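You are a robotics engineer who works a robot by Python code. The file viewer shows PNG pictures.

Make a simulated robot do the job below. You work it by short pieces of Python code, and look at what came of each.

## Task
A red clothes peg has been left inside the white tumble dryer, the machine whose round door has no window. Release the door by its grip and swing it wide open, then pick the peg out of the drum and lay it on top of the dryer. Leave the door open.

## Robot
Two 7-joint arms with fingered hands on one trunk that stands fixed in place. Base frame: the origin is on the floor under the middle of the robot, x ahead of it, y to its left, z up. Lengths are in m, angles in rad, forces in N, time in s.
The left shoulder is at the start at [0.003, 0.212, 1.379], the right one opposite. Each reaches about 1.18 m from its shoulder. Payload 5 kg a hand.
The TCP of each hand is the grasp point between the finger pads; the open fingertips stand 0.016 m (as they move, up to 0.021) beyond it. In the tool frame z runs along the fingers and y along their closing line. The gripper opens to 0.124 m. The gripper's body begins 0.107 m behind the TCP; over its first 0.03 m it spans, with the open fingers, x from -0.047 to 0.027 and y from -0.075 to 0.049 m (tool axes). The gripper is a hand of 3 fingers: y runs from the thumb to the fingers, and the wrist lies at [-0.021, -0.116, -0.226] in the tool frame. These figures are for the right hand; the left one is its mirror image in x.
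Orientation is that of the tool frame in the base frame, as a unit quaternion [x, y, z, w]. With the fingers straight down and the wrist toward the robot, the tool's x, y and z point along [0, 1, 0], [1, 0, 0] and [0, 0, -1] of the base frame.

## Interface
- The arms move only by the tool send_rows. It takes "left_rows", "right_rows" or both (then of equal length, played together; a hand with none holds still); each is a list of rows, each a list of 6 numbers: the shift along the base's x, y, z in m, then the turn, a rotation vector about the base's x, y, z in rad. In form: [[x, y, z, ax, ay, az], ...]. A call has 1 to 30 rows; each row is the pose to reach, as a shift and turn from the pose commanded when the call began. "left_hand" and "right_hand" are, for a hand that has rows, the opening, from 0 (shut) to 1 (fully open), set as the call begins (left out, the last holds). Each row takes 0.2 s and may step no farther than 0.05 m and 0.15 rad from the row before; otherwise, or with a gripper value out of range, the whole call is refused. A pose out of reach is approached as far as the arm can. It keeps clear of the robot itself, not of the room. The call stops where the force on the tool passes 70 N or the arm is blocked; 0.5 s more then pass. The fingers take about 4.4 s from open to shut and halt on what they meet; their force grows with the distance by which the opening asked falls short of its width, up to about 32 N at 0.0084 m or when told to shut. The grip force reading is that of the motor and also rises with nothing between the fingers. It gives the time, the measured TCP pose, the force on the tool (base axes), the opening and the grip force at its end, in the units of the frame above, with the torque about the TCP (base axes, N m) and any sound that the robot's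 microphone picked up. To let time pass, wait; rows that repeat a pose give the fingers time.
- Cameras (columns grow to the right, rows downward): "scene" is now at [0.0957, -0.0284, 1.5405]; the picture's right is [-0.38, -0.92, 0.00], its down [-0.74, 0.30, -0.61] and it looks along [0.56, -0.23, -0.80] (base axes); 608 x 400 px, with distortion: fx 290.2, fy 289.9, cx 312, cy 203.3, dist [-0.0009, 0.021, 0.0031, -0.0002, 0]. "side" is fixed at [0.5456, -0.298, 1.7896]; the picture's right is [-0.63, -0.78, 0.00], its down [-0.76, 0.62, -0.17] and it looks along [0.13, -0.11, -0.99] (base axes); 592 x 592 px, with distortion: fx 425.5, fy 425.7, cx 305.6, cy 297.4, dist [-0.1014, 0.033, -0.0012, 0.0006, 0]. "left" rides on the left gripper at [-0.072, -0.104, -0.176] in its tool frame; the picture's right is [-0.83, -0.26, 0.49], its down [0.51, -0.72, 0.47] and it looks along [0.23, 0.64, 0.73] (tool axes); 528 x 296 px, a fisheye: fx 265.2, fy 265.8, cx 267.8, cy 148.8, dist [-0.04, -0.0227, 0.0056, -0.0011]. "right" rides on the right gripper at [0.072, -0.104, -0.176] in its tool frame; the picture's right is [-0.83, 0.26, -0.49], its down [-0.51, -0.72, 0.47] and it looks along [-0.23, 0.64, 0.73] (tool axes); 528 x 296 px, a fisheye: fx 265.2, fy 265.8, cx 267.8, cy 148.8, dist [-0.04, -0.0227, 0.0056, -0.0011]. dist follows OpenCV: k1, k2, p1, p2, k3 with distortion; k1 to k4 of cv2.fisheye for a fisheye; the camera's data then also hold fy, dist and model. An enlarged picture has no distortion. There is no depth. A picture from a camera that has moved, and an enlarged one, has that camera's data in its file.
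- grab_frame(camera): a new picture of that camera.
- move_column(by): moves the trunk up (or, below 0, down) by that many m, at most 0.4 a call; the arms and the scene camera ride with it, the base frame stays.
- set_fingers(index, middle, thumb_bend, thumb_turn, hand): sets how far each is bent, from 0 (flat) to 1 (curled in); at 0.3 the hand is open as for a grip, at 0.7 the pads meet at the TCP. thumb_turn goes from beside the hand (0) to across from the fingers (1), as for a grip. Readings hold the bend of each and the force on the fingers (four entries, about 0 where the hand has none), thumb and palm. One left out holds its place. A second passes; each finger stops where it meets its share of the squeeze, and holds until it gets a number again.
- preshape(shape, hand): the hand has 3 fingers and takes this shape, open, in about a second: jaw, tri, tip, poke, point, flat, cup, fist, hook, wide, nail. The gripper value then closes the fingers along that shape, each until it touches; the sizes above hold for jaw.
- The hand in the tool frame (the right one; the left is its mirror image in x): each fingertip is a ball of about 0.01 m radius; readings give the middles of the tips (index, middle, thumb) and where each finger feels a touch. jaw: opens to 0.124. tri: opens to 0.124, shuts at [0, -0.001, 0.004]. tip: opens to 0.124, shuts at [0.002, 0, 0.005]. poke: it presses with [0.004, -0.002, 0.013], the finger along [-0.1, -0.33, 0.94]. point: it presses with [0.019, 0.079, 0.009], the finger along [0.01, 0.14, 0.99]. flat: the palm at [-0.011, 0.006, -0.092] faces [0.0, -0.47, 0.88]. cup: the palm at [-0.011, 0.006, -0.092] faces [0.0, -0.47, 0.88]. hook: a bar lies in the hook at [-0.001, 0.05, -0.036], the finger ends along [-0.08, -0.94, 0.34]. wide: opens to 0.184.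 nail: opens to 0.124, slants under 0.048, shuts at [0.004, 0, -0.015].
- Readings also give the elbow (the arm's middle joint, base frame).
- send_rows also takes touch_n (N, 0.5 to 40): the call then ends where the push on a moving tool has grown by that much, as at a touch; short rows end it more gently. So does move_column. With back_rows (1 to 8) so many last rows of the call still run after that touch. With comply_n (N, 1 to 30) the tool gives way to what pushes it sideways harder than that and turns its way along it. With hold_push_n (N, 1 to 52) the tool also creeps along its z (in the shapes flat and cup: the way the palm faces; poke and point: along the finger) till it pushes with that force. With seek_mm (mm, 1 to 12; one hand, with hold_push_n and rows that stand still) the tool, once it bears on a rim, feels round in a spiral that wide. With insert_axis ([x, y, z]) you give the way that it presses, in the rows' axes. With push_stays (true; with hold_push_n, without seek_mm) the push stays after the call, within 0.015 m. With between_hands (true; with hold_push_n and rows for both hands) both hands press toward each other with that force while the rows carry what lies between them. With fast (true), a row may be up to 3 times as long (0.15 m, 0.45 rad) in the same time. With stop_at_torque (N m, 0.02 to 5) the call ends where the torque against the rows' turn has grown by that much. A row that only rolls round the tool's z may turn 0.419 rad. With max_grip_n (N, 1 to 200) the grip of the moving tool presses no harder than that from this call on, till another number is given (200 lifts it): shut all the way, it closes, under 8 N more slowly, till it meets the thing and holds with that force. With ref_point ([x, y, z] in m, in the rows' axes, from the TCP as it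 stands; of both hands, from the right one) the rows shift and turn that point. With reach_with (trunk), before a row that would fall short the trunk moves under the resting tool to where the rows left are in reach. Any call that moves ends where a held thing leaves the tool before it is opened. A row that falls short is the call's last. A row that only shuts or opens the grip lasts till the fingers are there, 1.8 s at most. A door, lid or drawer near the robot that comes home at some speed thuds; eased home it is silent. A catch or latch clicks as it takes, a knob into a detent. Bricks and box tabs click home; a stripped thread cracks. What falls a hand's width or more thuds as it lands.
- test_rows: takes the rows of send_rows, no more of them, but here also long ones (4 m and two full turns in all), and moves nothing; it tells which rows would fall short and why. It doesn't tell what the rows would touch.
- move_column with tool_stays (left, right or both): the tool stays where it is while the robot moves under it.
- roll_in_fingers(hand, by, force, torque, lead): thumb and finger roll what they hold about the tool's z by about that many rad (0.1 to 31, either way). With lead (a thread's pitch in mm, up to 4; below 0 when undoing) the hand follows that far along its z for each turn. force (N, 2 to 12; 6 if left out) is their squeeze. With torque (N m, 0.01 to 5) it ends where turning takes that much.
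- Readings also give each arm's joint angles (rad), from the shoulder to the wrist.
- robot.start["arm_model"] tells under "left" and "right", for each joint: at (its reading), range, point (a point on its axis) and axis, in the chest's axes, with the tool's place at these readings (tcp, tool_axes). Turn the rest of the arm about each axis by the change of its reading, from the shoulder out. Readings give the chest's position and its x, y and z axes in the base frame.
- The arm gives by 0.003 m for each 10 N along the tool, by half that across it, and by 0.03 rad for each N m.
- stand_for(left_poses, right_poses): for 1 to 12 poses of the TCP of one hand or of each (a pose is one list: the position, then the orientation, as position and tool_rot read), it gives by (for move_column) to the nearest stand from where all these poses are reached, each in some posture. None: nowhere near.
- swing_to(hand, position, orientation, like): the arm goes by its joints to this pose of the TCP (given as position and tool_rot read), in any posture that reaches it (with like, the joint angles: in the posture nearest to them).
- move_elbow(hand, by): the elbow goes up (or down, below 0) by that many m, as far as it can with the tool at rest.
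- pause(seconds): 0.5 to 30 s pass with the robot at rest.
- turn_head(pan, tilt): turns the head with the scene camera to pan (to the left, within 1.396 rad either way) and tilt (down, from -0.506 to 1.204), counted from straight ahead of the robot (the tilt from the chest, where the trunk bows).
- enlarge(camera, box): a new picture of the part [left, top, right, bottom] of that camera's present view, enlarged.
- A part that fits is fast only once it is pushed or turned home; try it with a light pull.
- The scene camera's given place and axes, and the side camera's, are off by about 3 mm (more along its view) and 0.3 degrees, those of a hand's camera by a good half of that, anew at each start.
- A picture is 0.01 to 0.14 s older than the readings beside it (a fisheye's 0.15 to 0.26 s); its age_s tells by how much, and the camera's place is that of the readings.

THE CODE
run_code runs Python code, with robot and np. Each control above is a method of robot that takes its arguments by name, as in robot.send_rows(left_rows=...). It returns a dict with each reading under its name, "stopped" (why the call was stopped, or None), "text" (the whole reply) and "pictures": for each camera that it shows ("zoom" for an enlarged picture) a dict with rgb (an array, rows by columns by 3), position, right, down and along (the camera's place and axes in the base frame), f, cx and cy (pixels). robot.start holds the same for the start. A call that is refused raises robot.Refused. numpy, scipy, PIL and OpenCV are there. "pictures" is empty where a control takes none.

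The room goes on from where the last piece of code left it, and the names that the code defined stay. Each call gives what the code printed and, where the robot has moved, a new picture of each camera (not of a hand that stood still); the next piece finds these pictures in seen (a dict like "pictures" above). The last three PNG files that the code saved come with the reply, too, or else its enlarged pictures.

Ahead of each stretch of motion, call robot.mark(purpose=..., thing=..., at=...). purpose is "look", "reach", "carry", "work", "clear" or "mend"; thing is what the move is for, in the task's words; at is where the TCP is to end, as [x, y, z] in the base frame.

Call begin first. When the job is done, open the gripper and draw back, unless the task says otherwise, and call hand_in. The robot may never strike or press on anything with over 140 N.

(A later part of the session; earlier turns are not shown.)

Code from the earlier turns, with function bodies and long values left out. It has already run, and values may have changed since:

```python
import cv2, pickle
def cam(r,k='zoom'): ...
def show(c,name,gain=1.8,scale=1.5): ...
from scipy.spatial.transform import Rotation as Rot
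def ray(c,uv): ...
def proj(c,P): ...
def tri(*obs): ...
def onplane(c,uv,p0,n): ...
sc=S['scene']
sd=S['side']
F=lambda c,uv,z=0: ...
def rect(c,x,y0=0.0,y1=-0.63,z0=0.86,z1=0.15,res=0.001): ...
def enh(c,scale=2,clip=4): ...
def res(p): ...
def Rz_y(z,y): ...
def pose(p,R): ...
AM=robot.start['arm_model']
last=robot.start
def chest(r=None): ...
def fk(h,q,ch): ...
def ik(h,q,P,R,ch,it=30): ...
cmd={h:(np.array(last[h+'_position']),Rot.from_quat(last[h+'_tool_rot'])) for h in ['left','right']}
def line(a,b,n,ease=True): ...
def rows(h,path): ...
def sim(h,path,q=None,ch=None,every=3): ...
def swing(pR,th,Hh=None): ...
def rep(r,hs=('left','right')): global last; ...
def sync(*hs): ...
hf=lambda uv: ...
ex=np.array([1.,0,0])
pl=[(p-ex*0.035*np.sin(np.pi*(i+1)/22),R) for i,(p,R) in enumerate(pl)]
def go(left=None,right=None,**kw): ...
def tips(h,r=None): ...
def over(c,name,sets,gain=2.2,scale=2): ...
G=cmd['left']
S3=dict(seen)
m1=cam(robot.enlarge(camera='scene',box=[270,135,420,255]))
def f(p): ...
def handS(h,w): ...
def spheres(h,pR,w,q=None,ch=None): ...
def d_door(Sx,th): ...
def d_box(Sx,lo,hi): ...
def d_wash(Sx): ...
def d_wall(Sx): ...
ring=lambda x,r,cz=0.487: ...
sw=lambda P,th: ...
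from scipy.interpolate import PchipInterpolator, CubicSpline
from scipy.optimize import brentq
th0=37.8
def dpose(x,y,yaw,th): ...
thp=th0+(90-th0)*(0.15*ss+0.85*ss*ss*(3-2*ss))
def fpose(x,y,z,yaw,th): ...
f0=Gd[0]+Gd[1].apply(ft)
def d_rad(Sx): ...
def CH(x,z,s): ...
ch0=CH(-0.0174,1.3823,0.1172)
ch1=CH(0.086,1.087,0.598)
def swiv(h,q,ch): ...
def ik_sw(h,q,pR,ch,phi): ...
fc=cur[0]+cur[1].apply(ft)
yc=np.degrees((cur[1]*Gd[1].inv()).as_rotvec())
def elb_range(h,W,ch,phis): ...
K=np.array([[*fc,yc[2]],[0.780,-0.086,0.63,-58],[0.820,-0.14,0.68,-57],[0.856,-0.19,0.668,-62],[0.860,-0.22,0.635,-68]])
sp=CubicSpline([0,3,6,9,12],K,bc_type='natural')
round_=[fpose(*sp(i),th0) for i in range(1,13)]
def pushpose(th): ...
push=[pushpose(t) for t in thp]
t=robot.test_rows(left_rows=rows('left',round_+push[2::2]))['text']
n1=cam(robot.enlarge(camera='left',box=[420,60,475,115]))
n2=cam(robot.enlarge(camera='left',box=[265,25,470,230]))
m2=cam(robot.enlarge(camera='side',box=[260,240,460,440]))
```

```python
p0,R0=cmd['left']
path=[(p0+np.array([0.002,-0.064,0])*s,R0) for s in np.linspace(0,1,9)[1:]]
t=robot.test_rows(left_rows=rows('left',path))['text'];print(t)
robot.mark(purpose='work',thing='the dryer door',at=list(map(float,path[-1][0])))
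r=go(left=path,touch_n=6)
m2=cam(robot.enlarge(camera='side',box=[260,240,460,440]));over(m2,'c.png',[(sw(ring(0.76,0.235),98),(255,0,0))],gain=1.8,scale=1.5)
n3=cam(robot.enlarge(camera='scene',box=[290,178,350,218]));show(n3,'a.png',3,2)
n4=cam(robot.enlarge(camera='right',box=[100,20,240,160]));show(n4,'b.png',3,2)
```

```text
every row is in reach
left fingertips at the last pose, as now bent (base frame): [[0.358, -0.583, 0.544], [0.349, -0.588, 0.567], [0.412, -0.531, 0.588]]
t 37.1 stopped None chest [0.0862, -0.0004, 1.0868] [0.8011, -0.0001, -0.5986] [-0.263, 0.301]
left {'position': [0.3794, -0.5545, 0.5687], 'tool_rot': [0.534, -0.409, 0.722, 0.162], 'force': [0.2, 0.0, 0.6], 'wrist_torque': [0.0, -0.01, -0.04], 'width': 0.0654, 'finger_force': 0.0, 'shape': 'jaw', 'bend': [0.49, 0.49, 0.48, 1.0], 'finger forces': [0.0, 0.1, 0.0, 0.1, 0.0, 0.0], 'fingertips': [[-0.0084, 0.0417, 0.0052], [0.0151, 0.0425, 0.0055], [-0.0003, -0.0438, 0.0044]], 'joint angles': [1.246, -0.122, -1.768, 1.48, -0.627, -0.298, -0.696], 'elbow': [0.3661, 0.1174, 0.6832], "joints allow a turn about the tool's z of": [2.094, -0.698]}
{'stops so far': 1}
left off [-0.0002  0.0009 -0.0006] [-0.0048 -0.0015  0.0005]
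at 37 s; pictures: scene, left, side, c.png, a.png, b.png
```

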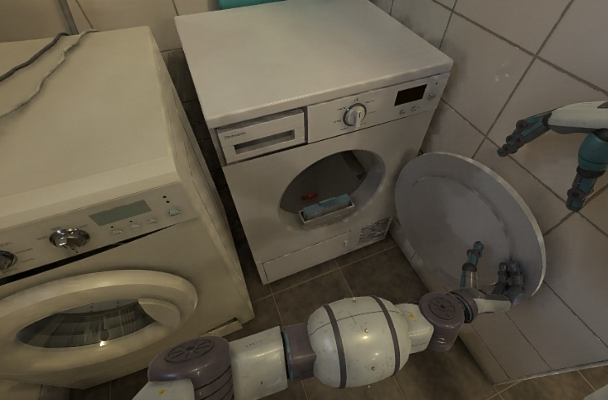

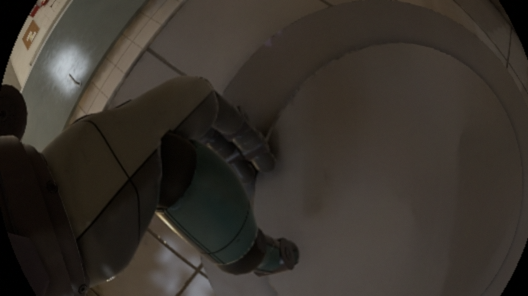

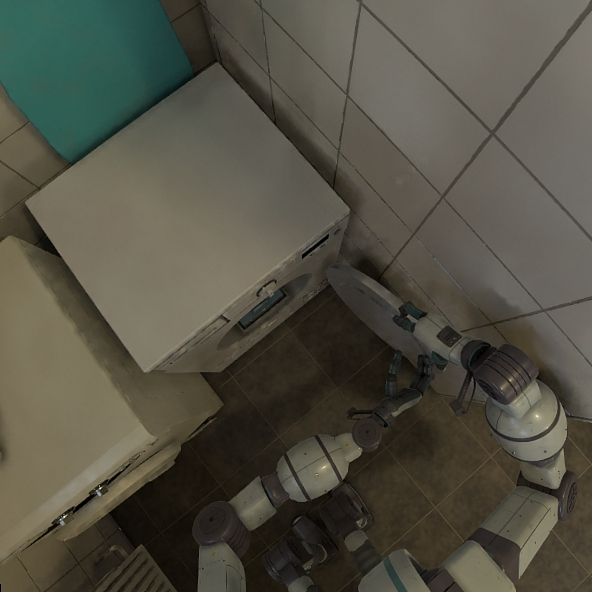

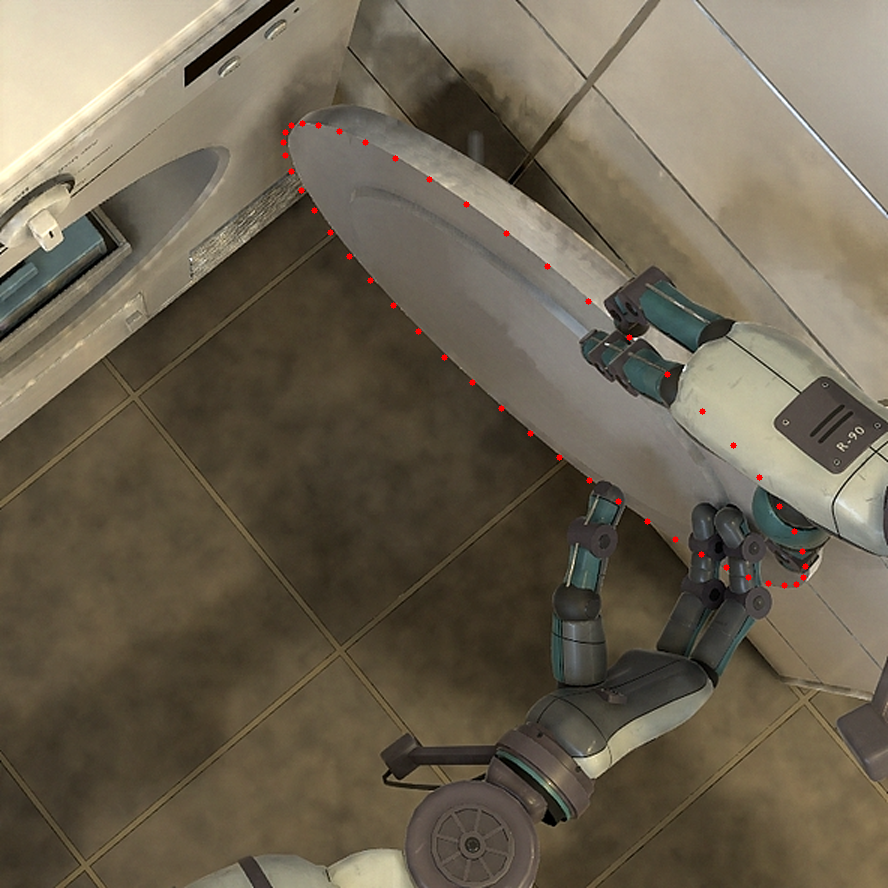

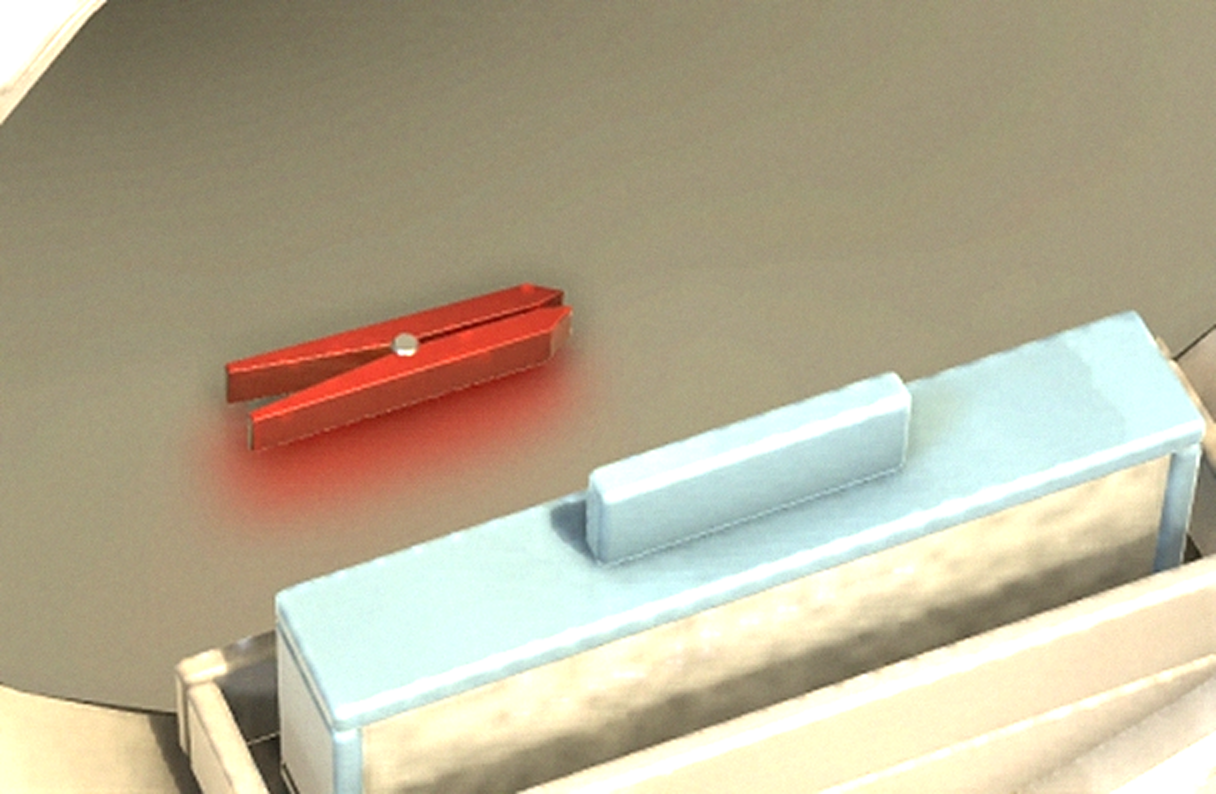

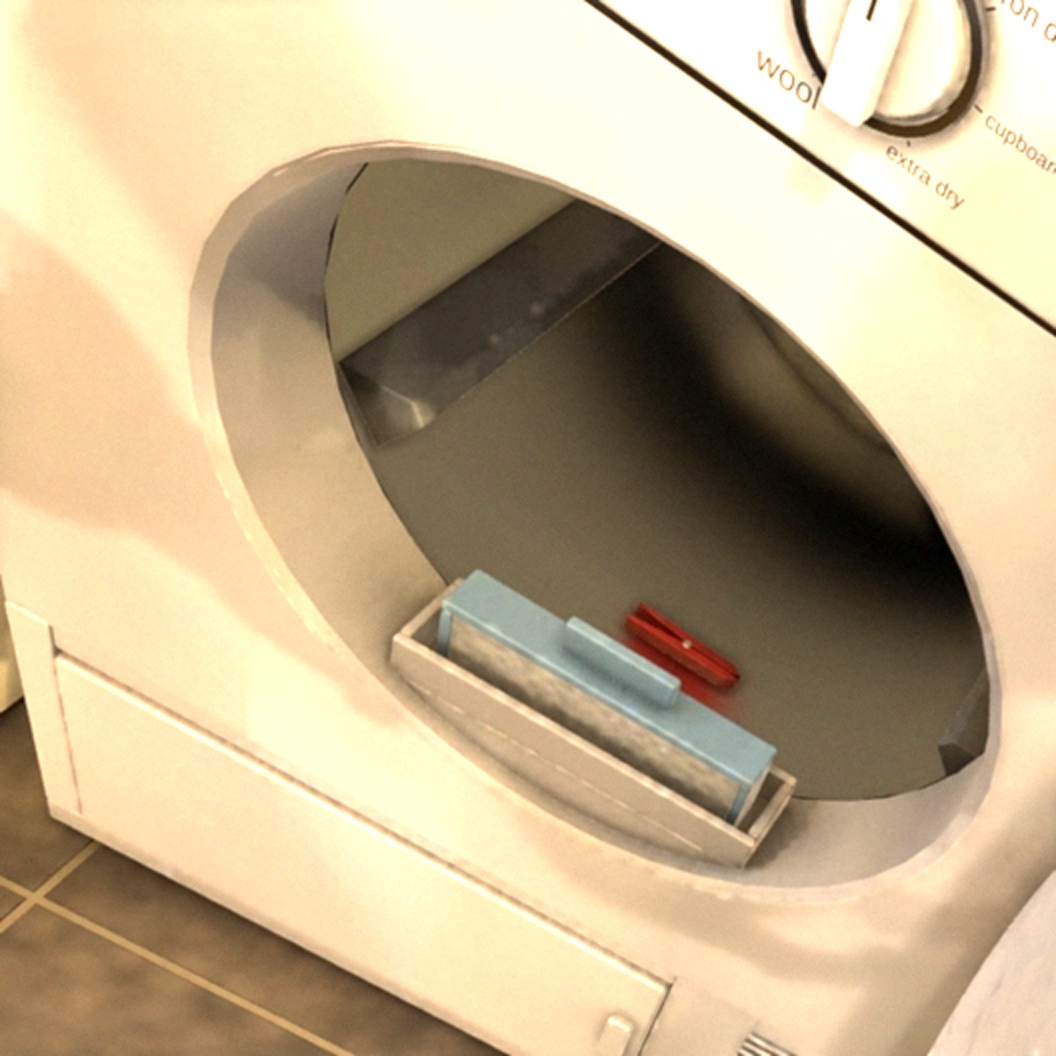

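```python
h15=lambda uv:(np.array(uv)+.5)/1.5-.5
pin=tri((n3,hf((405,343))),(n4,hf((687,644))),(n1,h15((270,440))));print('pin',pin)
e1=tri((n3,hf((228,366))),(n4,hf((642,604))),(n1,h15((433,470))));print(e1)
e2=tri((n3,hf((251,417))),(n4,hf((630,616))),(n1,h15((419,435))));print(e2)
e3=tri((n3,hf((568,301))),(n4,hf((738,675))));print(e3)
print('low',tri((n3,hf((252,449))),(n1,h15((443,400)))),tri((n3,hf((229,403))),(n1,h15((457,437)))))
print('tab',tri((n3,hf((594,477))),(n4,hf((570,620))),(n2,hf((524,432)))),tri((n3,hf((903,381))),(n4,hf((679,684))),(n2,hf((410,422)))))
print('filter BL',tri((n3,hf((277,595))),(n4,hf((476,570))),(n2,hf((698,421)))),'BR',tri((n3,hf((1134,311))),(n4,hf((777,749)))))
print('filter FL',tri((n3,hf((336,712))),(n4,hf((442,603))),(n2,hf((672,364)))))
P=np.array([onplane(n2,hf(uv),[0.766,0,0],ex) for uv in [(20,760),(70,848),(160,895),(280,906),(450,873),(630,775),(790,620)]]+[onplane(n4,hf(uv),[0.766,0,0],ex) for uv in [(400,160),(560,189),(740,292),(890,440),(975,600)]])
print(np.hypot(P[:,1]+0.316,P[:,2]-0.485))
print('lifter R',tri((m1,hf((705,297))),(n2,hf((343,420)))),tri((m1,hf((748,243))),(n2,hf((288,460)))),tri((m1,hf((685,265))),(n2,hf((331,464)))))
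pg=np.array([pin[0][0],pin[0][1],pin[0][2]+0.005])
for tilt in [-20,-10,0,10,20]:
    t=np.radians(tilt);print(tilt,robot.stand_for(right_poses=[pose(pg,Rz_y([np.sin(t),0,-np.cos(t)],[1,0,0]))])['text'])
```

```text
pin (array([ 0.945 , -0.3072,  0.2765]), array([0.0019, 0.0011, 0.003 ]))
(array([ 0.9537, -0.2712,  0.2768]), array([0.0016, 0.0011, 0.0027]))
(array([ 0.9393, -0.2708,  0.2771]), array([0.0016, 0.0013, 0.0027]))
(array([ 0.945 , -0.3424,  0.2769]), array([0.0007, 0.0007]))
low (array([ 0.9388, -0.271 ,  0.2658]), array([0.0023, 0.0023])) (array([ 0.9518, -0.2707,  0.2665]), array([0.002, 0.002]))
tab (array([ 0.8086, -0.2875,  0.4043]), array([0.0017, 0.0008, 0.0023])) (array([ 0.8061, -0.347 ,  0.4065]), array([0.0017, 0.0016, 0.0032]))
filter BL (array([ 0.821 , -0.232 ,  0.3839]), array([0.001 , 0.0011, 0.0021])) BR (array([ 0.8218, -0.4012,  0.385 ]), array([0.0003, 0.0003]))
filter FL (array([ 0.7925, -0.2325,  0.3826]), array([0.0024, 0.0014, 0.0037]))
[0.1837 0.1797 0.1764 0.1755 0.1777 0.1785 0.1795 0.1772 0.1783 0.1789 0.1811 0.1817]
lifter R (array([ 0.8848, -0.4963,  0.3531]), array([0.0027, 0.0027])) (array([ 0.885 , -0.5197,  0.3897]), array([0.003, 0.003])) (array([ 0.8854, -0.4788,  0.3875]), array([0.0029, 0.0029]))
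-20 by: -0.2
-10 by: -0.2
0 by: -0.2
10 by: -0.2
20 by: -0.2
at 37 s; pictures: scene, side
```

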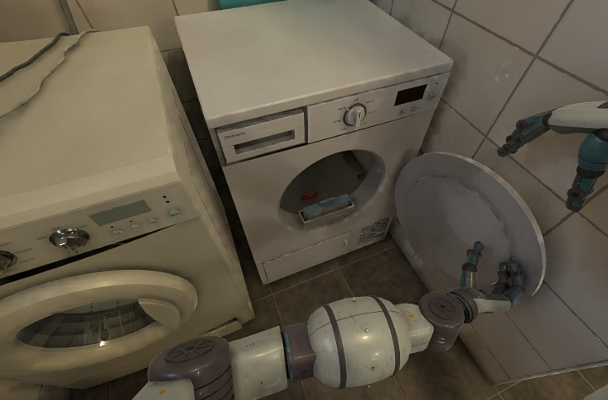

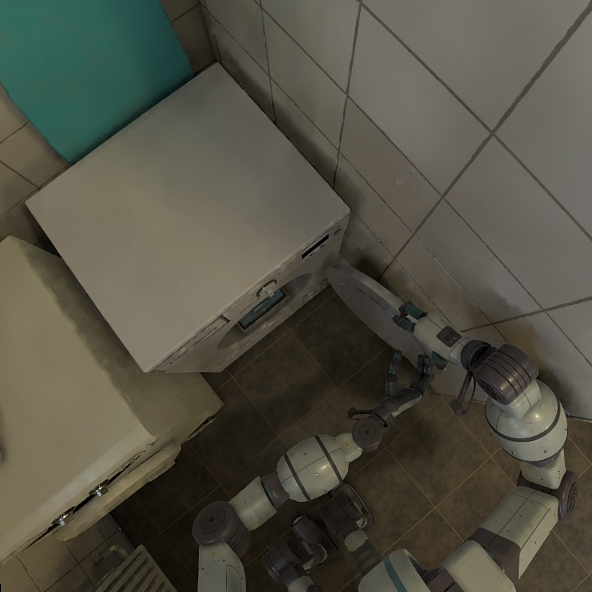

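```python
def ikw(h,q,P,R,ch,w,it=12,we=0):
    q=np.array(q,float);rg=np.array(AM[h]['range'])
    for _ in range(it):
        p,Rm,pts,axs=fk(h,q,ch)
        e=np.r_[P-p,0.3*cv2.Rodrigues(R.as_matrix()@Rm.T)[0].ravel()]
        if np.linalg.norm(e)<5e-4:break
        J=np.vstack([np.cross(axs,p-pts).T,0.3*axs.T])
        Je=np.zeros((3,7));Je[:,:3]=np.cross(axs[:3],pts[3]-pts[:3]).T
        ww=np.array(w,float)
        for k in range(3):
            Wi=np.linalg.inv(np.diag(ww)+we*Je.T@Je)
            dq=Wi@J.T@np.linalg.solve(J@Wi@J.T+1e-6*np.eye(6),e)
            hit=((q+dq<rg[:,0])&(dq<0)&(q<rg[:,0]+0.01))|((q+dq>rg[:,1])&(dq>0)&(q>rg[:,1]-0.01))
            if not (hit&(ww<1e4)).any():break
            ww[hit]=1e5
        q=np.clip(q+dq*min(1,0.3/np.abs(dq).max()),rg[:,0],rg[:,1])
    return q,np.linalg.norm(e)
def PR(h,q,ch): p,Rm,_,_=fk(h,q,ch);return (p,Rot.from_matrix(Rm))
L1=AM['left']['at'];L2=[1.538,0.298,-1.138,2.21,0.391,-2.007,1.304];L3=[1.642,0.223,-2.04,1.707,-0.611,-1.328,-0.005];L4=[1.669,0.222,-2.021,1.649,-0.59,-1.258,0.017];L5=[1.176,-0.239,-1.801,1.36,-0.745,-2.007,-0.209]
L6=[1.368,0.642,-1.941,2.157,-1.031,-0.876,-0.26];L7=[1.538,0.508,-1.745,1.983,-0.693,-0.681,-0.34];L8=[1.384,-0.026,-1.913,1.634,-0.789,-0.415,-0.407];L9=last['left_joint angles']
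R1=[0.175,0.579,0.717,2.225,0.848,-1.906,-0.108];R2=last['right_joint angles']
chs=[CH(-0.0174+0.1034*s,1.3823-0.2953*s,0.1172+0.481*s) for s in np.linspace(0,1,9)[1:]]
def LN(h,a,b,c0=ch1,n=8): return line(PR(h,a,c0),PR(h,b,ch1),n,False)
K3=np.array([[*f0,0],[0.70,-0.186,0.553,-2],[0.693,-0.13,0.58,-25],[0.712,-0.072,0.587,-49],[0.768,-0.055,0.578,-64]]);sp3=CubicSpline([0,2.5,6.5,10.5,13.5],K3,bc_type='natural')
TR=[('left',L1,L2,LN('left',L1,L2,ch0),chs),('right',R1,R2,LN('right',R1,R2,ch0),chs),('left',L2,L3,pl[1::2],None),('left',L3,L4,LN('left',L3,L4,n=2),None),('left',L4,L5,[swing(G,t) for t in np.linspace(4,37.8,10)],None),
('left',L5,L6,[fpose(*sp3(i),th0) for i in np.arange(1.5,14,1.5)]+[PR('left',L6,ch1)],None),('left',L6,L7,round_[1::2],None),('left',L7,L8,push[::2],None),('left',L8,L9,LN('left',L8,L9,n=3),None)]
def evalm(w,we):
    out=[]
    for h,a,b,path,cs in TR:
        q=a
        for i,pR in enumerate(path): q,e=ikw(h,q,*pR,cs[i] if cs else ch1,w,we=we)
        out.append(swiv(h,q,ch1)[0]-swiv(h,b,ch1)[0])
    return np.array(out)
for w,we in [([1]*7,0),([1]*7,10),([1]*7,30),([1]*7,100),([1]*7,1000),([4,4,2,2,1,1,1],0),([10,10,3,3,1,1,1],0),([10,10,1,1,1,1,1],0)]: print(w,we,evalm(w,we).round(1))
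```

```text
[1, 1, 1, 1, 1, 1, 1] 0 [  6.2 -15.8  33.2   0.1  -0.5  21.    0.6   1.   10.8]
[1, 1, 1, 1, 1, 1, 1] 10 [  0.  -13.   22.2  -0.6  -1.   17.3  -4.5   0.3  10.3]
[1, 1, 1, 1, 1, 1, 1] 30 [  0.5 -11.4  13.7  -1.3  -0.1  14.   -8.7  -0.5   9.8]
[1, 1, 1, 1, 1, 1, 1] 100 [  0.8 -10.3   6.6  -1.8  -0.2  11.3 -12.6  -1.5   9.1]
[1, 1, 1, 1, 1, 1, 1] 1000 [  1.   -9.7   2.4  -2.2  -0.2   9.6 -15.2  -2.3   8.5]
[4, 4, 2, 2, 1, 1, 1] 0 [  0.  -10.1   7.6  -0.4  -1.4  10.2  -3.2  -1.1  10.4]
[10, 10, 3, 3, 1, 1, 1] 0 [ 1.4 -8.1 -0.5 -0.9 -0.2  6.5 -5.9 -1.9 10. ]
[10, 10, 1, 1, 1, 1, 1] 0 [ 0.5 -8.1  7.3 -1.3 -0.2 10.4 -8.9 -0.6  9.7]
at 37 s; pictures: none, as the robot has not moved
```

```python
WT=[10,10,3,3,1,1,1];THD=98
def d_dry(Sx):
    P=Sx[:,:3];rho=np.hypot(P[:,1]+0.316,P[:,2]-0.485)
    box=d_box(np.c_[P,np.zeros(len(P))],[0.762,-0.615,0],[1.3,-0.018,0.858])
    a=0.176-rho;b=np.abs(P[:,0]-0.803)-0.041
    collar=np.hypot(np.maximum(a,0),np.maximum(b,0))+np.minimum(np.maximum(a,b),0)
    drum=np.where(P[:,0]>0.84,0.222-rho,1)
    d=np.where(rho<0.222,np.minimum(collar,drum),box)-Sx[:,3]
    for lo,hi in [([0.785,-0.403,0.3],[0.825,-0.229,0.39]),([0.775,-0.418,0.3],[0.838,-0.214,0.365]),([0.80,-0.35,0.3],[0.813,-0.285,0.412]),([0.72,-0.39,0.74],[0.77,-0.31,0.81])]: d=np.minimum(d,d_box(Sx,lo,hi))
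    return d
def check(h,path,q,ch,w=0.05,every=2,dphi=15):
    out=[]
    for i,pR in enumerate(path):
        c=ch[i] if isinstance(ch,list) else ch
        q,e=ikw(h,q,*pR,c,WT,it=25);Sx=spheres(h,pR,w,q,c);out.append(Sx)
        if i%every==every-1 or i==len(path)-1:
            ph=swiv(h,q,c)[0];E=elb_range(h,Sx[0,:3],c,ph+np.linspace(-dphi,dphi,5));SE=np.vstack([Sx,np.c_[E,np.full(5,0.075)]])
            ds={'door':d_door(SE,THD),'dry':d_dry(SE)}
            ds.update({'wall':d_wall(SE)} if h=='right' else {'rad':d_rad(SE),'wash':d_wash(SE)})
            print(i,pR[0].round(3),'e %.3f phi %.0f'%(e,ph),' '.join('%s %.3f(%d)'%(k,v.min(),v.argmin()) for k,v in ds.items()),'elb',Sx[-4,:3].round(2),'wr',Sx[0,:3].round(2),'q',q.round(1))
    return q,out
Rl=Rot.from_rotvec([0,0,np.radians(70)])*cmd['left'][1]
park=(np.array([0.36,-0.03,0.59])-Rl.apply([0.021,-0.116,-0.226]),Rl)
def Rt(deg): t=np.radians(deg);return Rz_y([np.sin(t),0,-np.cos(t)],[np.cos(t),0,np.sin(t)])
N=18
pL=line(cmd['left'],park,N)
pRr=line(cmd['right'],(np.array([0.67,-0.30,0.70]),Rt(48)),N)
ql,SL=check('left',pL,last['left_joint angles'],ch1,0.065)
qr,SR=check('right',pRr,last['right_joint angles'],ch1)
print([round(float((np.linalg.norm(a[:,None,:3]-b[None,:,:3],axis=2)-a[:,None,3]-b[None,:,3]).min()),2) for a,b in zip(SL,SR)])
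print(robot.test_rows(left_rows=rows('left',pL),right_rows=rows('right',pRr))['text'])
```

```text
1 [ 0.396 -0.518  0.567] e 0.000 phi 47 door 0.024(16) dry 0.298(33) rad 0.279(28) wash 0.101(33) elb [0.36 0.15 0.68] wr [ 0.3  -0.29  0.61] q [ 1.2 -0.1 -1.8  1.6 -0.7 -0.4 -0.7]
3 [ 0.42  -0.466  0.565] e 0.000 phi 47 door 0.068(16) dry 0.305(8) rad 0.270(28) wash 0.099(33) elb [0.36 0.19 0.67] wr [ 0.3  -0.25  0.61] q [ 1.2  0.  -1.8  1.6 -0.7 -0.5 -0.6]
5 [ 0.448 -0.403  0.561] e 0.000 phi 47 door 0.121(17) dry 0.285(8) rad 0.228(29) wash 0.098(33) elb [0.36 0.23 0.67] wr [ 0.29 -0.21  0.61] q [ 1.2  0.1 -1.8  1.7 -0.8 -0.7 -0.5]
7 [ 0.479 -0.334  0.558] e 0.000 phi 48 door 0.179(17) dry 0.266(8) rad 0.188(29) wash 0.098(33) elb [0.35 0.27 0.67] wr [ 0.29 -0.16  0.61] q [ 1.2  0.2 -1.8  1.8 -0.9 -0.8 -0.5]
9 [ 0.511 -0.263  0.554] e 0.000 phi 50 door 0.237(18) dry 0.234(8) rad 0.151(29) wash 0.098(33) elb [0.35 0.31 0.68] wr [ 0.3  -0.13  0.6 ] q [ 1.2  0.3 -1.8  1.8 -0.9 -1.  -0.4]
11 [ 0.542 -0.194  0.551] e 0.000 phi 52 door 0.292(18) dry 0.204(8) rad 0.121(30) wash 0.099(33) elb [0.35 0.34 0.68] wr [ 0.31 -0.09  0.6 ] q [ 1.2  0.3 -1.7  1.9 -0.9 -1.1 -0.4]
13 [ 0.57  -0.131  0.547] e 0.000 phi 55 door 0.343(18) dry 0.169(12) rad 0.096(30) wash 0.100(33) elb [0.35 0.36 0.69] wr [ 0.33 -0.07  0.59] q [ 1.2  0.4 -1.7  1.9 -0.9 -1.2 -0.3]
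15 [ 0.593 -0.079  0.545] e 0.000 phi 57 door 0.387(18) dry 0.140(16) rad 0.077(30) wash 0.094(8) elb [0.35 0.38 0.7 ] wr [ 0.35 -0.05  0.59] q [ 1.2  0.4 -1.7  1.9 -0.9 -1.3 -0.3]
17 [ 0.61  -0.042  0.543] e 0.000 phi 59 door 0.419(18) dry 0.120(16) rad 0.065(30) wash 0.056(8) elb [0.34 0.4  0.71] wr [ 0.36 -0.03  0.59] q [ 1.2  0.5 -1.7  1.9 -0.9 -1.3 -0.3]
1 [ 0.447 -0.528  0.812] e 0.000 phi 47 door 0.080(16) dry 0.238(14) wall 0.017(22) elb [-0.04 -0.55  0.77] wr [ 0.32 -0.55  1.03] q [ 0.1  0.7  0.9  2.4  1.1 -1.5  0.1]
3 [ 0.471 -0.503  0.8  ] e 0.000 phi 48 door 0.080(16) dry 0.207(14) wall 0.036(22) elb [-0.04 -0.54  0.76] wr [ 0.32 -0.52  1.01] q [ 0.1  0.7  0.9  2.4  1.  -1.4  0.1]
5 [ 0.501 -0.473  0.785] e 0.000 phi 50 door 0.090(16) dry 0.172(14) wall 0.058(22) elb [-0.05 -0.53  0.75] wr [ 0.33 -0.49  0.98] q [ 0.1  0.7  0.8  2.5  0.9 -1.3  0.2]
7 [ 0.533 -0.44   0.769] e 0.000 phi 51 door 0.110(16) dry 0.135(14) wall 0.082(22) elb [-0.05 -0.52  0.74] wr [ 0.34 -0.46  0.94] q [ 0.1  0.7  0.6  2.5  0.7 -1.1  0.2]
9 [ 0.566 -0.406  0.752] e 0.000 phi 51 door 0.136(16) dry 0.103(13) wall 0.096(33) elb [-0.04 -0.51  0.73] wr [ 0.36 -0.43  0.9 ] q [ 0.2  0.7  0.4  2.5  0.5 -0.9  0.3]
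11 [ 0.599 -0.373  0.736] e 0.000 phi 49 door 0.159(21) dry 0.075(17) wall 0.078(33) elb [-0.03 -0.5   0.72] wr [ 0.38 -0.39  0.86] q [ 0.2  0.6  0.3  2.4  0.3 -0.8  0.4]
13 [ 0.628 -0.343  0.721] e 0.000 phi 46 door 0.154(21) dry 0.049(17) wall 0.067(33) elb [-0.01 -0.49  0.7 ] wr [ 0.39 -0.36  0.82] q [ 0.3  0.6  0.2  2.4  0.1 -0.7  0.5]
15 [ 0.653 -0.318  0.709] e 0.000 phi 42 door 0.155(22) dry 0.028(17) wall 0.067(33) elb [ 0.   -0.46  0.68] wr [ 0.41 -0.34  0.79] q [ 0.3  0.6  0.1  2.3 -0.1 -0.6  0.6]
17 [ 0.67 -0.3   0.7 ] e 0.000 phi 39 door 0.161(22) dry 0.013(17) wall 0.074(33) elb [ 0.01 -0.45  0.67] wr [ 0.42 -0.32  0.77] q [ 0.3  0.5 -0.   2.3 -0.2 -0.5  0.7]
[0.2, 0.2, 0.2, 0.19, 0.19, 0.19, 0.19, 0.19, 0.18, 0.18, 0.19, 0.19, 0.19, 0.2, 0.2, 0.2, 0.19, 0.18]
every row is in reach
left fingertips at the last pose, as now bent (base frame): [[0.629, -0.071, 0.517], [0.631, -0.082, 0.539], [0.599, -0.003, 0.561]]
right fingertips at the last pose, as now bent (base frame): [[0.72, -0.29, 0.749], [0.721, -0.315, 0.749], [0.623, -0.299, 0.644]]
at 37 s; pictures: scene, side
```

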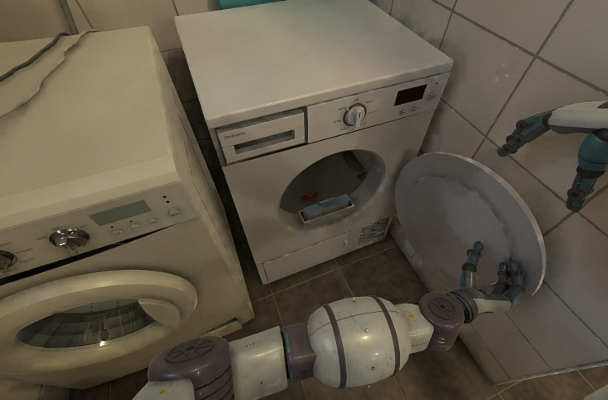

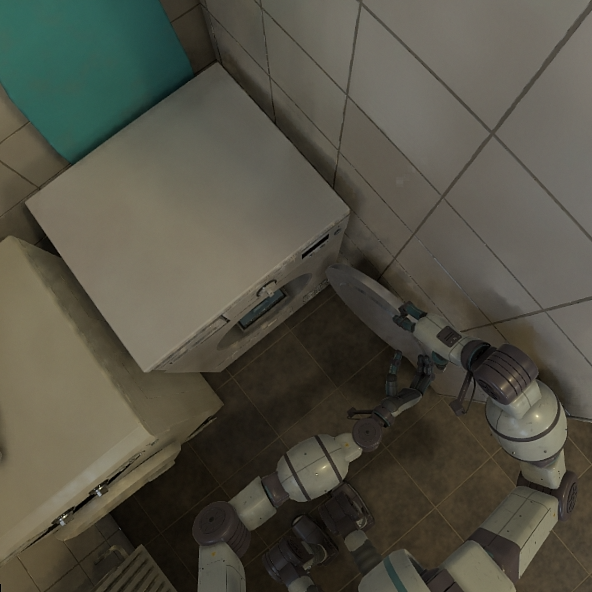

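```python
Rl=Rot.from_rotvec([0,0,np.radians(62)])*cmd['left'][1]
park=(np.array([0.35,-0.045,0.59])-Rl.apply([0.021,-0.116,-0.226]),Rl)
N=17
pL=line(cmd['left'],park,N)
pRr=line(cmd['right'],(np.array([0.645,-0.30,0.71]),Rt(45)),N)
ql,SL=check('left',pL,last['left_joint angles'],ch1,0.065,every=9)
qr,SR=check('right',pRr,last['right_joint angles'],ch1,every=9)
print(robot.test_rows(left_rows=rows('left',pL),right_rows=rows('right',pRr))['text'])
def inpath(p0,end,n=22):
    K=np.array([[*p0,45],[0.80,-0.303,0.485,42],[0.91,-0.307,0.445,31],[0.958,-0.31,0.375,13],[*end,0]])
    s=PchipInterpolator([0,0.32,0.58,0.8,1],K);u=np.linspace(0,1,n+1)[1:];u=0.5*u+0.5*u*u*(3-2*u)
    return [(k[:3],Rt(k[3])) for k in s(u)]
for x2,s2 in [(0.13,0.85),(0.08,0.65)]:
    cs=[CH(0.086+(x2-0.086)*s,1.087-0.22*s,0.598+(s2-0.598)*s) for s in np.linspace(0,1,7)[1:]]
    print('--',x2,s2)
    check('left',line(pL[-1],(pL[-1][0]-[0,0,0.22],Rl),6,False),ql,cs,0.065,every=6)
    q2,_=check('right',line(pRr[-1],(pRr[-1][0]-[0,0,0.22],pRr[-1][1]),6,False),qr,cs,every=6)
    check('right',inpath(pRr[-1][0]-[0,0,0.22],[0.945,-0.311,0.31])+[(np.array([0.945,-0.311,0.265]),Rt(0))],q2,cs[-1],0.04,every=2)
```

```text
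8 [ 0.496 -0.307  0.555] e 0.000 phi 49 door 0.202(17) dry 0.251(8) rad 0.171(29) wash 0.097(33) elb [0.35 0.29 0.67] wr [ 0.3  -0.15  0.6 ] q [ 1.2  0.2 -1.8  1.8 -0.9 -0.8 -0.4]
16 [ 0.596 -0.092  0.543] e 0.000 phi 58 door 0.376(18) dry 0.139(16) rad 0.078(30) wash 0.100(33) elb [0.35 0.38 0.7 ] wr [ 0.35 -0.05  0.59] q [ 1.2  0.4 -1.7  1.9 -0.9 -1.2 -0.3]
8 [ 0.545 -0.414  0.761] e 0.000 phi 51 door 0.131(16) dry 0.122(14) wall 0.101(22) elb [-0.05 -0.52  0.74] wr [ 0.35 -0.44  0.92] q [ 0.1  0.7  0.5  2.5  0.6 -1.   0.3]
16 [ 0.645 -0.3    0.71 ] e 0.000 phi 41 door 0.170(22) dry 0.036(17) wall 0.074(33) elb [-0.   -0.46  0.68] wr [ 0.4  -0.32  0.79] q [ 0.3  0.5  0.   2.3 -0.1 -0.6  0.7]
every row is in reach
left fingertips at the last pose, as now bent (base frame): [[0.611, -0.123, 0.517], [0.611, -0.135, 0.539], [0.591, -0.052, 0.561]]
right fingertips at the last pose, as now bent (base frame): [[0.698, -0.29, 0.756], [0.699, -0.315, 0.756], [0.595, -0.299, 0.657]]
-- 0.13 0.85
5 [ 0.596 -0.092  0.323] e 0.000 phi 39 door 0.376(18) dry 0.139(16) rad 0.074(32) wash 0.103(8) elb [0.28 0.39 0.43] wr [ 0.35 -0.05  0.37] q [ 1.3  0.5 -1.5  1.9 -1.  -1.1 -0.4]
5 [ 0.645 -0.3    0.49 ] e 0.000 phi 44 door 0.142(22) dry 0.124(14) wall 0.069(33) elb [-0.   -0.46  0.47] wr [ 0.4  -0.32  0.57] q [ 0.6  0.5  0.1  2.4 -0.2 -0.6  0.7]
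1 [ 0.674 -0.3    0.49 ] e 0.000 phi 42 door 0.136(22) dry 0.108(14) wall 0.052(33) elb [ 0.03 -0.46  0.46] wr [ 0.43 -0.32  0.57] q [ 0.6  0.5  0.   2.4 -0.2 -0.6  0.7]
3 [ 0.713 -0.301  0.489] e 0.000 phi 40 door 0.121(33) dry 0.088(15) wall 0.041(33) elb [ 0.07 -0.46  0.45] wr [ 0.47 -0.32  0.57] q [ 0.8  0.6 -0.   2.3 -0.1 -0.6  0.6]
5 [ 0.757 -0.302  0.487] e 0.000 phi 39 door 0.079(33) dry 0.066(4) wall 0.043(33) elb [ 0.12 -0.46  0.44] wr [ 0.52 -0.32  0.57] q [ 0.9  0.6 -0.1  2.2 -0.1 -0.7  0.6]
7 [ 0.805 -0.303  0.485] e 0.000 phi 38 door 0.041(33) dry 0.039(8) wall 0.049(33) elb [ 0.17 -0.46  0.44] wr [ 0.57 -0.32  0.58] q [ 1.   0.5 -0.1  2.1 -0.  -0.7  0.6]
9 [ 0.857 -0.305  0.472] e 0.000 phi 36 door 0.013(33) dry 0.033(8) wall 0.060(33) elb [ 0.22 -0.45  0.44] wr [ 0.63 -0.33  0.58] q [ 1.1  0.5 -0.2  2.   0.1 -0.7  0.5]
11 [ 0.903 -0.307  0.45 ] e 0.000 phi 35 door 0.013(33) dry 0.047(7) wall 0.073(33) elb [ 0.28 -0.44  0.45] wr [ 0.68 -0.33  0.58] q [ 1.3  0.5 -0.2  1.8  0.2 -0.8  0.4]
13 [ 0.936 -0.308  0.421] e 0.000 phi 34 door 0.023(33) dry 0.029(0) wall 0.089(33) elb [ 0.32 -0.43  0.46] wr [ 0.74 -0.33  0.58] q [ 1.4  0.5 -0.2  1.7  0.2 -0.9  0.4]
15 [ 0.957 -0.31   0.384] e 0.000 phi 33 door 0.037(33) dry 0.032(0) wall 0.108(33) elb [ 0.36 -0.42  0.48] wr [ 0.79 -0.33  0.57] q [ 1.5  0.5 -0.3  1.5  0.3 -1.   0.3]
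17 [ 0.958 -0.31   0.354] e 0.000 phi 33 door 0.046(33) dry 0.043(0) wall 0.120(33) elb [ 0.38 -0.41  0.48] wr [ 0.81 -0.33  0.56] q [ 1.5  0.4 -0.3  1.4  0.4 -1.   0.2]
19 [ 0.953 -0.311  0.329] e 0.000 phi 33 door 0.053(33) dry 0.047(8) wall 0.129(33) elb [ 0.39 -0.4   0.49] wr [ 0.82 -0.33  0.55] q [ 1.5  0.4 -0.3  1.4  0.4 -1.1  0.2]
21 [ 0.945 -0.311  0.31 ] e 0.000 phi 33 door 0.056(33) dry 0.029(12) wall 0.133(33) elb [ 0.39 -0.4   0.49] wr [ 0.83 -0.33  0.54] q [ 1.5  0.4 -0.3  1.3  0.4 -1.1  0.2]
22 [ 0.945 -0.311  0.265] e 0.000 phi 34 door 0.066(33) dry -0.223(12) wall 0.142(33) elb [ 0.39 -0.39  0.48] wr [ 0.83 -0.33  0.49] q [ 1.5  0.4 -0.4  1.3  0.4 -1.   0.2]
-- 0.08 0.65
5 [ 0.596 -0.092  0.323] e 0.000 phi 55 door 0.376(18) dry 0.139(16) rad 0.079(30) wash 0.103(8) elb [0.33 0.39 0.47] wr [ 0.35 -0.05  0.37] q [ 1.3  0.4 -1.6  1.9 -0.9 -1.2 -0.3]
5 [ 0.645 -0.3    0.49 ] e 0.000 phi 41 door 0.143(22) dry 0.124(14) wall 0.073(33) elb [-0.   -0.46  0.45] wr [ 0.4  -0.32  0.57] q [ 0.4  0.5  0.   2.3 -0.1 -0.6  0.6]
1 [ 0.674 -0.3    0.49 ] e 0.000 phi 39 door 0.138(22) dry 0.108(14) wall 0.059(33) elb [ 0.03 -0.46  0.45] wr [ 0.43 -0.32  0.57] q [ 0.5  0.5 -0.   2.3 -0.1 -0.6  0.6]
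3 [ 0.713 -0.301  0.489] e 0.000 phi 38 door 0.128(33) dry 0.088(15) wall 0.051(33) elb [ 0.07 -0.46  0.44] wr [ 0.47 -0.32  0.57] q [ 0.6  0.5 -0.   2.2 -0.1 -0.6  0.6]
5 [ 0.757 -0.302  0.487] e 0.000 phi 37 door 0.089(33) dry 0.066(4) wall 0.055(33) elb [ 0.12 -0.45  0.44] wr [ 0.52 -0.32  0.57] q [ 0.7  0.5 -0.1  2.1 -0.  -0.6  0.6]
7 [ 0.805 -0.303  0.485] e 0.000 phi 35 door 0.055(33) dry 0.039(8) wall 0.063(33) elb [ 0.16 -0.45  0.44] wr [ 0.57 -0.32  0.58] q [ 0.8  0.5 -0.1  2.   0.  -0.7  0.5]
9 [ 0.857 -0.305  0.472] e 0.000 phi 34 door 0.031(33) dry 0.033(8) wall 0.076(33) elb [ 0.22 -0.44  0.45] wr [ 0.63 -0.33  0.58] q [ 0.9  0.5 -0.2  1.9  0.1 -0.7  0.5]
11 [ 0.903 -0.307  0.45 ] e 0.000 phi 33 door 0.033(33) dry 0.047(7) wall 0.092(33) elb [ 0.27 -0.43  0.46] wr [ 0.68 -0.33  0.58] q [ 1.   0.5 -0.2  1.7  0.2 -0.7  0.4]
13 [ 0.936 -0.308  0.421] e 0.000 phi 32 door 0.045(33) dry 0.029(0) wall 0.110(33) elb [ 0.31 -0.41  0.48] wr [ 0.74 -0.33  0.58] q [ 1.2  0.5 -0.3  1.5  0.3 -0.8  0.3]
15 [ 0.957 -0.31   0.384] e 0.000 phi 32 door 0.061(33) dry 0.032(0) wall 0.132(33) elb [ 0.35 -0.4   0.5 ] wr [ 0.79 -0.33  0.57] q [ 1.3  0.4 -0.3  1.4  0.3 -0.9  0.2]
17 [ 0.958 -0.31   0.354] e 0.000 phi 31 door 0.072(33) dry 0.043(0) wall 0.146(33) elb [ 0.37 -0.39  0.51] wr [ 0.81 -0.33  0.56] q [ 1.3  0.4 -0.3  1.3  0.4 -1.   0.2]
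19 [ 0.953 -0.311  0.329] e 0.000 phi 31 door 0.081(33) dry 0.047(8) wall 0.156(33) elb [ 0.39 -0.38  0.51] wr [ 0.82 -0.33  0.55] q [ 1.3  0.4 -0.3  1.2  0.4 -1.   0.2]
21 [ 0.945 -0.311  0.31 ] e 0.000 phi 31 door 0.085(33) dry 0.029(12) wall 0.161(33) elb [ 0.39 -0.38  0.51] wr [ 0.83 -0.33  0.54] q [ 1.3  0.4 -0.3  1.2  0.4 -1.1  0.2]
22 [ 0.945 -0.311  0.265] e 0.000 phi 32 door 0.096(33) dry -0.223(12) wall 0.172(33) elb [ 0.39 -0.37  0.51] wr [ 0.83 -0.33  0.49] q [ 1.3  0.4 -0.4  1.1  0.4 -1.   0.2]
at 37 s; pictures: scene, side
```

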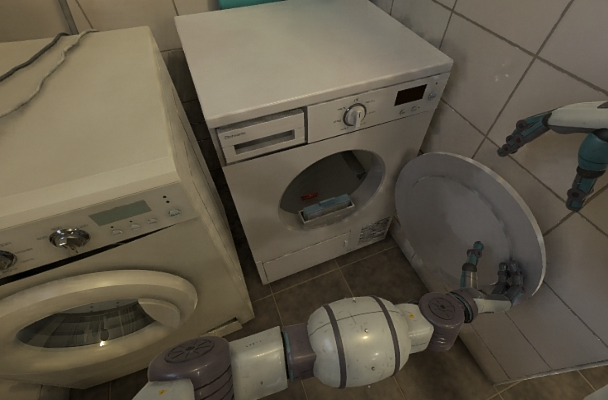

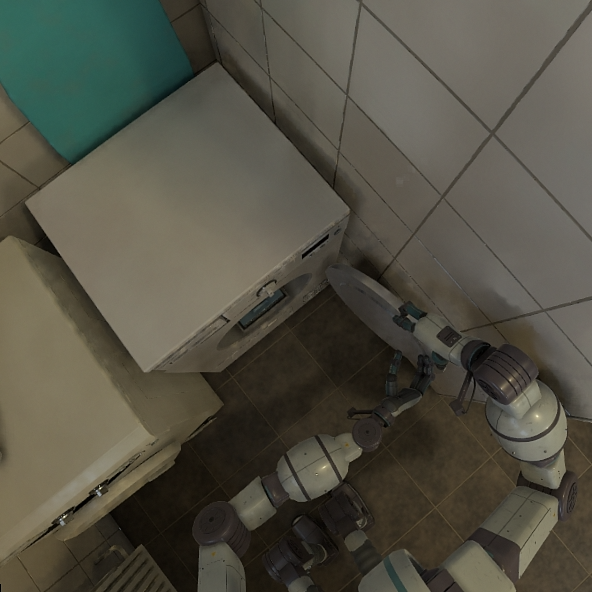

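```python
pRr=line(cmd['right'],(np.array([0.645,-0.275,0.71]),Rt(45)),N)
t=robot.test_rows(left_rows=rows('left',pL),right_rows=rows('right',pRr))['text'];print(t)
qr,SR=check('right',pRr,last['right_joint angles'],ch1,every=6)
if t.startswith('every'):
    robot.mark(purpose='reach',thing='the red clothes peg',at=[0.945,-0.311,0.265])
    rep(robot.preshape(shape='nail',hand='right'),['right'])
    r=go(left=pL,right=pRr,right_hand=0.25)
```

```text
every row is in reach
left fingertips at the last pose, as now bent (base frame): [[0.611, -0.123, 0.517], [0.611, -0.135, 0.539], [0.591, -0.052, 0.561]]
right fingertips at the last pose, as now bent (base frame): [[0.698, -0.265, 0.756], [0.699, -0.29, 0.756], [0.595, -0.274, 0.657]]
5 [ 0.498 -0.459  0.785] e 0.000 phi 50 door 0.101(16) dry 0.170(14) wall 0.067(22) elb [-0.05 -0.53  0.75] wr [ 0.33 -0.48  0.98] q [ 0.1  0.7  0.7  2.5  0.9 -1.3  0.2]
11 [ 0.591 -0.343  0.738] e 0.000 phi 48 door 0.175(22) dry 0.082(17) wall 0.072(33) elb [-0.03 -0.5   0.71] wr [ 0.37 -0.36  0.86] q [ 0.2  0.6  0.2  2.5  0.2 -0.8  0.5]
16 [ 0.645 -0.275  0.71 ] e 0.000 phi 39 door 0.181(22) dry 0.040(17) wall 0.067(33) elb [ 0.01 -0.45  0.67] wr [ 0.4  -0.3   0.79] q [ 0.3  0.5 -0.   2.3 -0.2 -0.6  0.7]
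t 38.0 stopped None chest [0.0858, 0.0009, 1.0863] [0.8011, 0.0, -0.5986] [-0.263, 0.301]
right {'position': [0.4287, -0.5453, 0.8191], 'tool_rot': [0.707, 0.707, 0.0, -0.002], 'force': [-0.6, 0.5, -0.3], 'wrist_torque': [-0.02, -0.01, 0.02], 'width': 0.1161, 'finger_force': 0.0, 'shape': 'nail', 'bend': [0.31, 0.92, 0.3, 0.97], 'finger forces': [0.0, 0.0, 0.0, 0.1, 0.0, 0.0], 'fingertips': [[0.0003, 0.0703, 0.0033], [-0.0128, -0.0041, -0.0556], [0.0002, -0.0721, 0.002]], 'joint angles': [0.155, 0.749, 0.997, 2.368, 1.166, -1.623, 0.059], 'elbow': [-0.0352, -0.5581, 0.7734]}
{'stops so far': 1}
t 41.9 stopped None chest [0.0858, 0.0011, 1.0862] [0.801, -0.0001, -0.5987] [-0.263, 0.301]
left {'position': [0.5968, -0.0912, 0.5421], 'tool_rot': [0.671, -0.078, 0.7, -0.23], 'force': [-0.9, 0.8, 0.3], 'wrist_torque': [-0.01, 0.0, -0.02], 'width': 0.065, 'finger_force': 0.0, 'shape': 'jaw', 'bend': [0.49, 0.49, 0.48, 1.0], 'finger forces': [0.0, 0.0, 0.0, 0.0, 0.0, 0.0], 'fingertips': [[-0.0084, 0.0417, 0.0052], [0.0156, 0.0419, 0.0048], [-0.0003, -0.0438, 0.0044]], 'joint angles': [0.74, 0.374, -1.127, 1.88, -1.051, -0.782, -0.607], 'elbow': [0.1607, 0.3575, 0.6196], "joints allow a turn about the tool's z of": [2.793, -2.967]}
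right {'position': [0.6442, -0.2731, 0.7093], 'tool_rot': [0.654, 0.652, 0.27, 0.271], 'force': [-0.8, 0.1, 0.2], 'wrist_torque': [0.04, 0.06, -0.02], 'width': 0.0301, 'finger_force': 0.1, 'shape': 'nail', 'bend': [0.71, 0.93, 0.5, 1.0], 'finger forces': [0.0, 0.0, 0.0, 0.0, 0.0, 0.1], 'fingertips': [[0.0039, 0.025, -0.0151], [-0.0131, -0.0042, -0.0574], [0.0034, -0.0266, -0.0162]], 'joint angles': [0.332, 0.208, 0.115, 2.344, 0.134, -0.611, 0.113], 'elbow': [-0.0069, -0.3151, 0.6189], "joints allow a turn about the tool's z of": [0.175, -5.061]}
{'stops so far': 1}
left off [ 0.0007  0.0005 -0.0007] [-0.0024  0.0034 -0.0056]
right off [-0.0008  0.0019 -0.0007] [-0.0002 -0.     -0.0032]
at 42 s; pictures: scene, right, left, side
```

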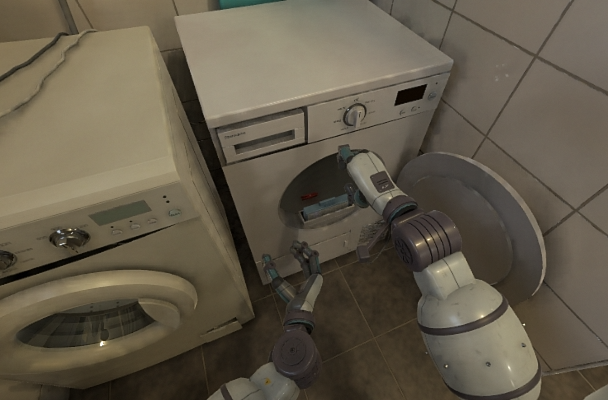

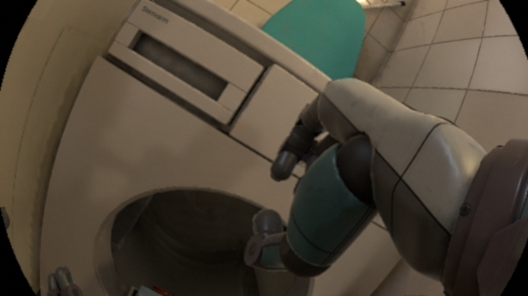

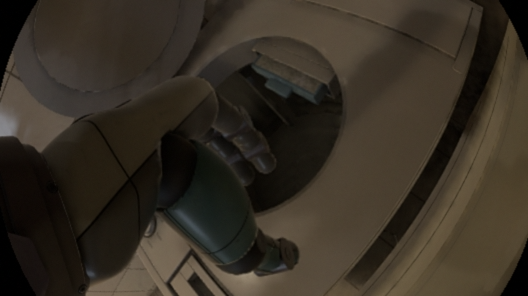

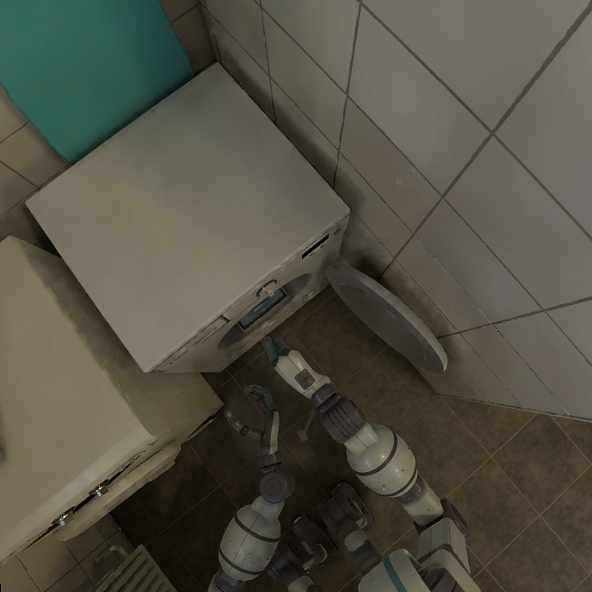

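```python
c=cam(robot.enlarge(camera='side',box=[200,392,470,592]));ck=c
SLc=spheres('left',cmd['left'],0.065,last['left_joint angles']);SRc=spheres('right',cmd['right'],0.03,last['right_joint angles'])
over(c,'a.png',[(SLc[:,:3],(255,0,0)),(SRc[:,:3],(0,255,0))],gain=2.2,scale=2)
for uv in [(283,562),(333,512)]: print([F(seen['side'],uv,z).round(3) for z in (0.35,0.45,0.55)])
print(swiv('left',last['left_joint angles'],ch1)[0],swiv('right',last['right_joint angles'],ch1)[0],SLc[-9:])
q=np.array(last['right_joint angles']);
for a4 in [0.035,0.2,0.4,0.6,0.8]:
    q[3]=a4;pts=fk('right',q,ch1)[2];print(a4,np.linalg.norm(pts[5]-pts[1]))
print(robot.test_rows(right_rows=rows('right',[(np.array([0.945,-0.311,0.262]),Rt(0))]))['text'])
for x in [0.8,0.84,0.87,0.9,0.93,0.96,0.99,1.02,1.05]: print(x,robot.stand_for(right_poses=[pose([x,-0.311,0.262],Rt(0))])['text'])
```

```text
[array([0.116, 0.147, 0.35 ]), array([0.145, 0.116, 0.45 ]), array([0.175, 0.085, 0.55 ])]
[array([ 0.136, -0.078,  0.35 ]), array([ 0.164, -0.094,  0.45 ]), array([ 0.193, -0.109,  0.55 ])]
24.415179599237298 18.25616506642266 [[0.3266 0.0126 0.5894 0.045 ]
 [0.2897 0.0947 0.5886 0.076 ]
 [0.2732 0.1311 0.5882 0.078 ]
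 [0.2363 0.2132 0.5874 0.045 ]
 [0.2035 0.2862 0.5867 0.05  ]
 [0.1619 0.3573 0.6207 0.075 ]
 [0.1469 0.3212 0.7341 0.065 ]
 [0.1319 0.2851 0.8474 0.065 ]
 [0.1168 0.2489 0.9608 0.065 ]]
0.035 0.921107226760697
0.2 0.9225670166631741
0.4 0.9159385083011649
0.6 0.9001732431875108
0.8 0.875429550223719
right hand would fall short: row 1 (row 1: the arm is stretched; short by 0.018 m and 0.017 rad; the last pose is in reach with the trunk moved by -0.15 m; with reach_with the robot looks for a place from which the rows are in reach)
right fingertips at the last pose, as now bent (base frame): [[0.97, -0.306, 0.276], [0.941, -0.323, 0.318], [0.919, -0.307, 0.277]]
0.8 by: -0.1
0.84 by: -0.2
0.87 by: -0.2
0.9 by: -0.2
0.93 by: -0.2
0.96 by: -0.2
0.99 by: -0.2
1.02 by: -0.2
1.05 by: -0.2
at 42 s; pictures: scene, side, a.png
```

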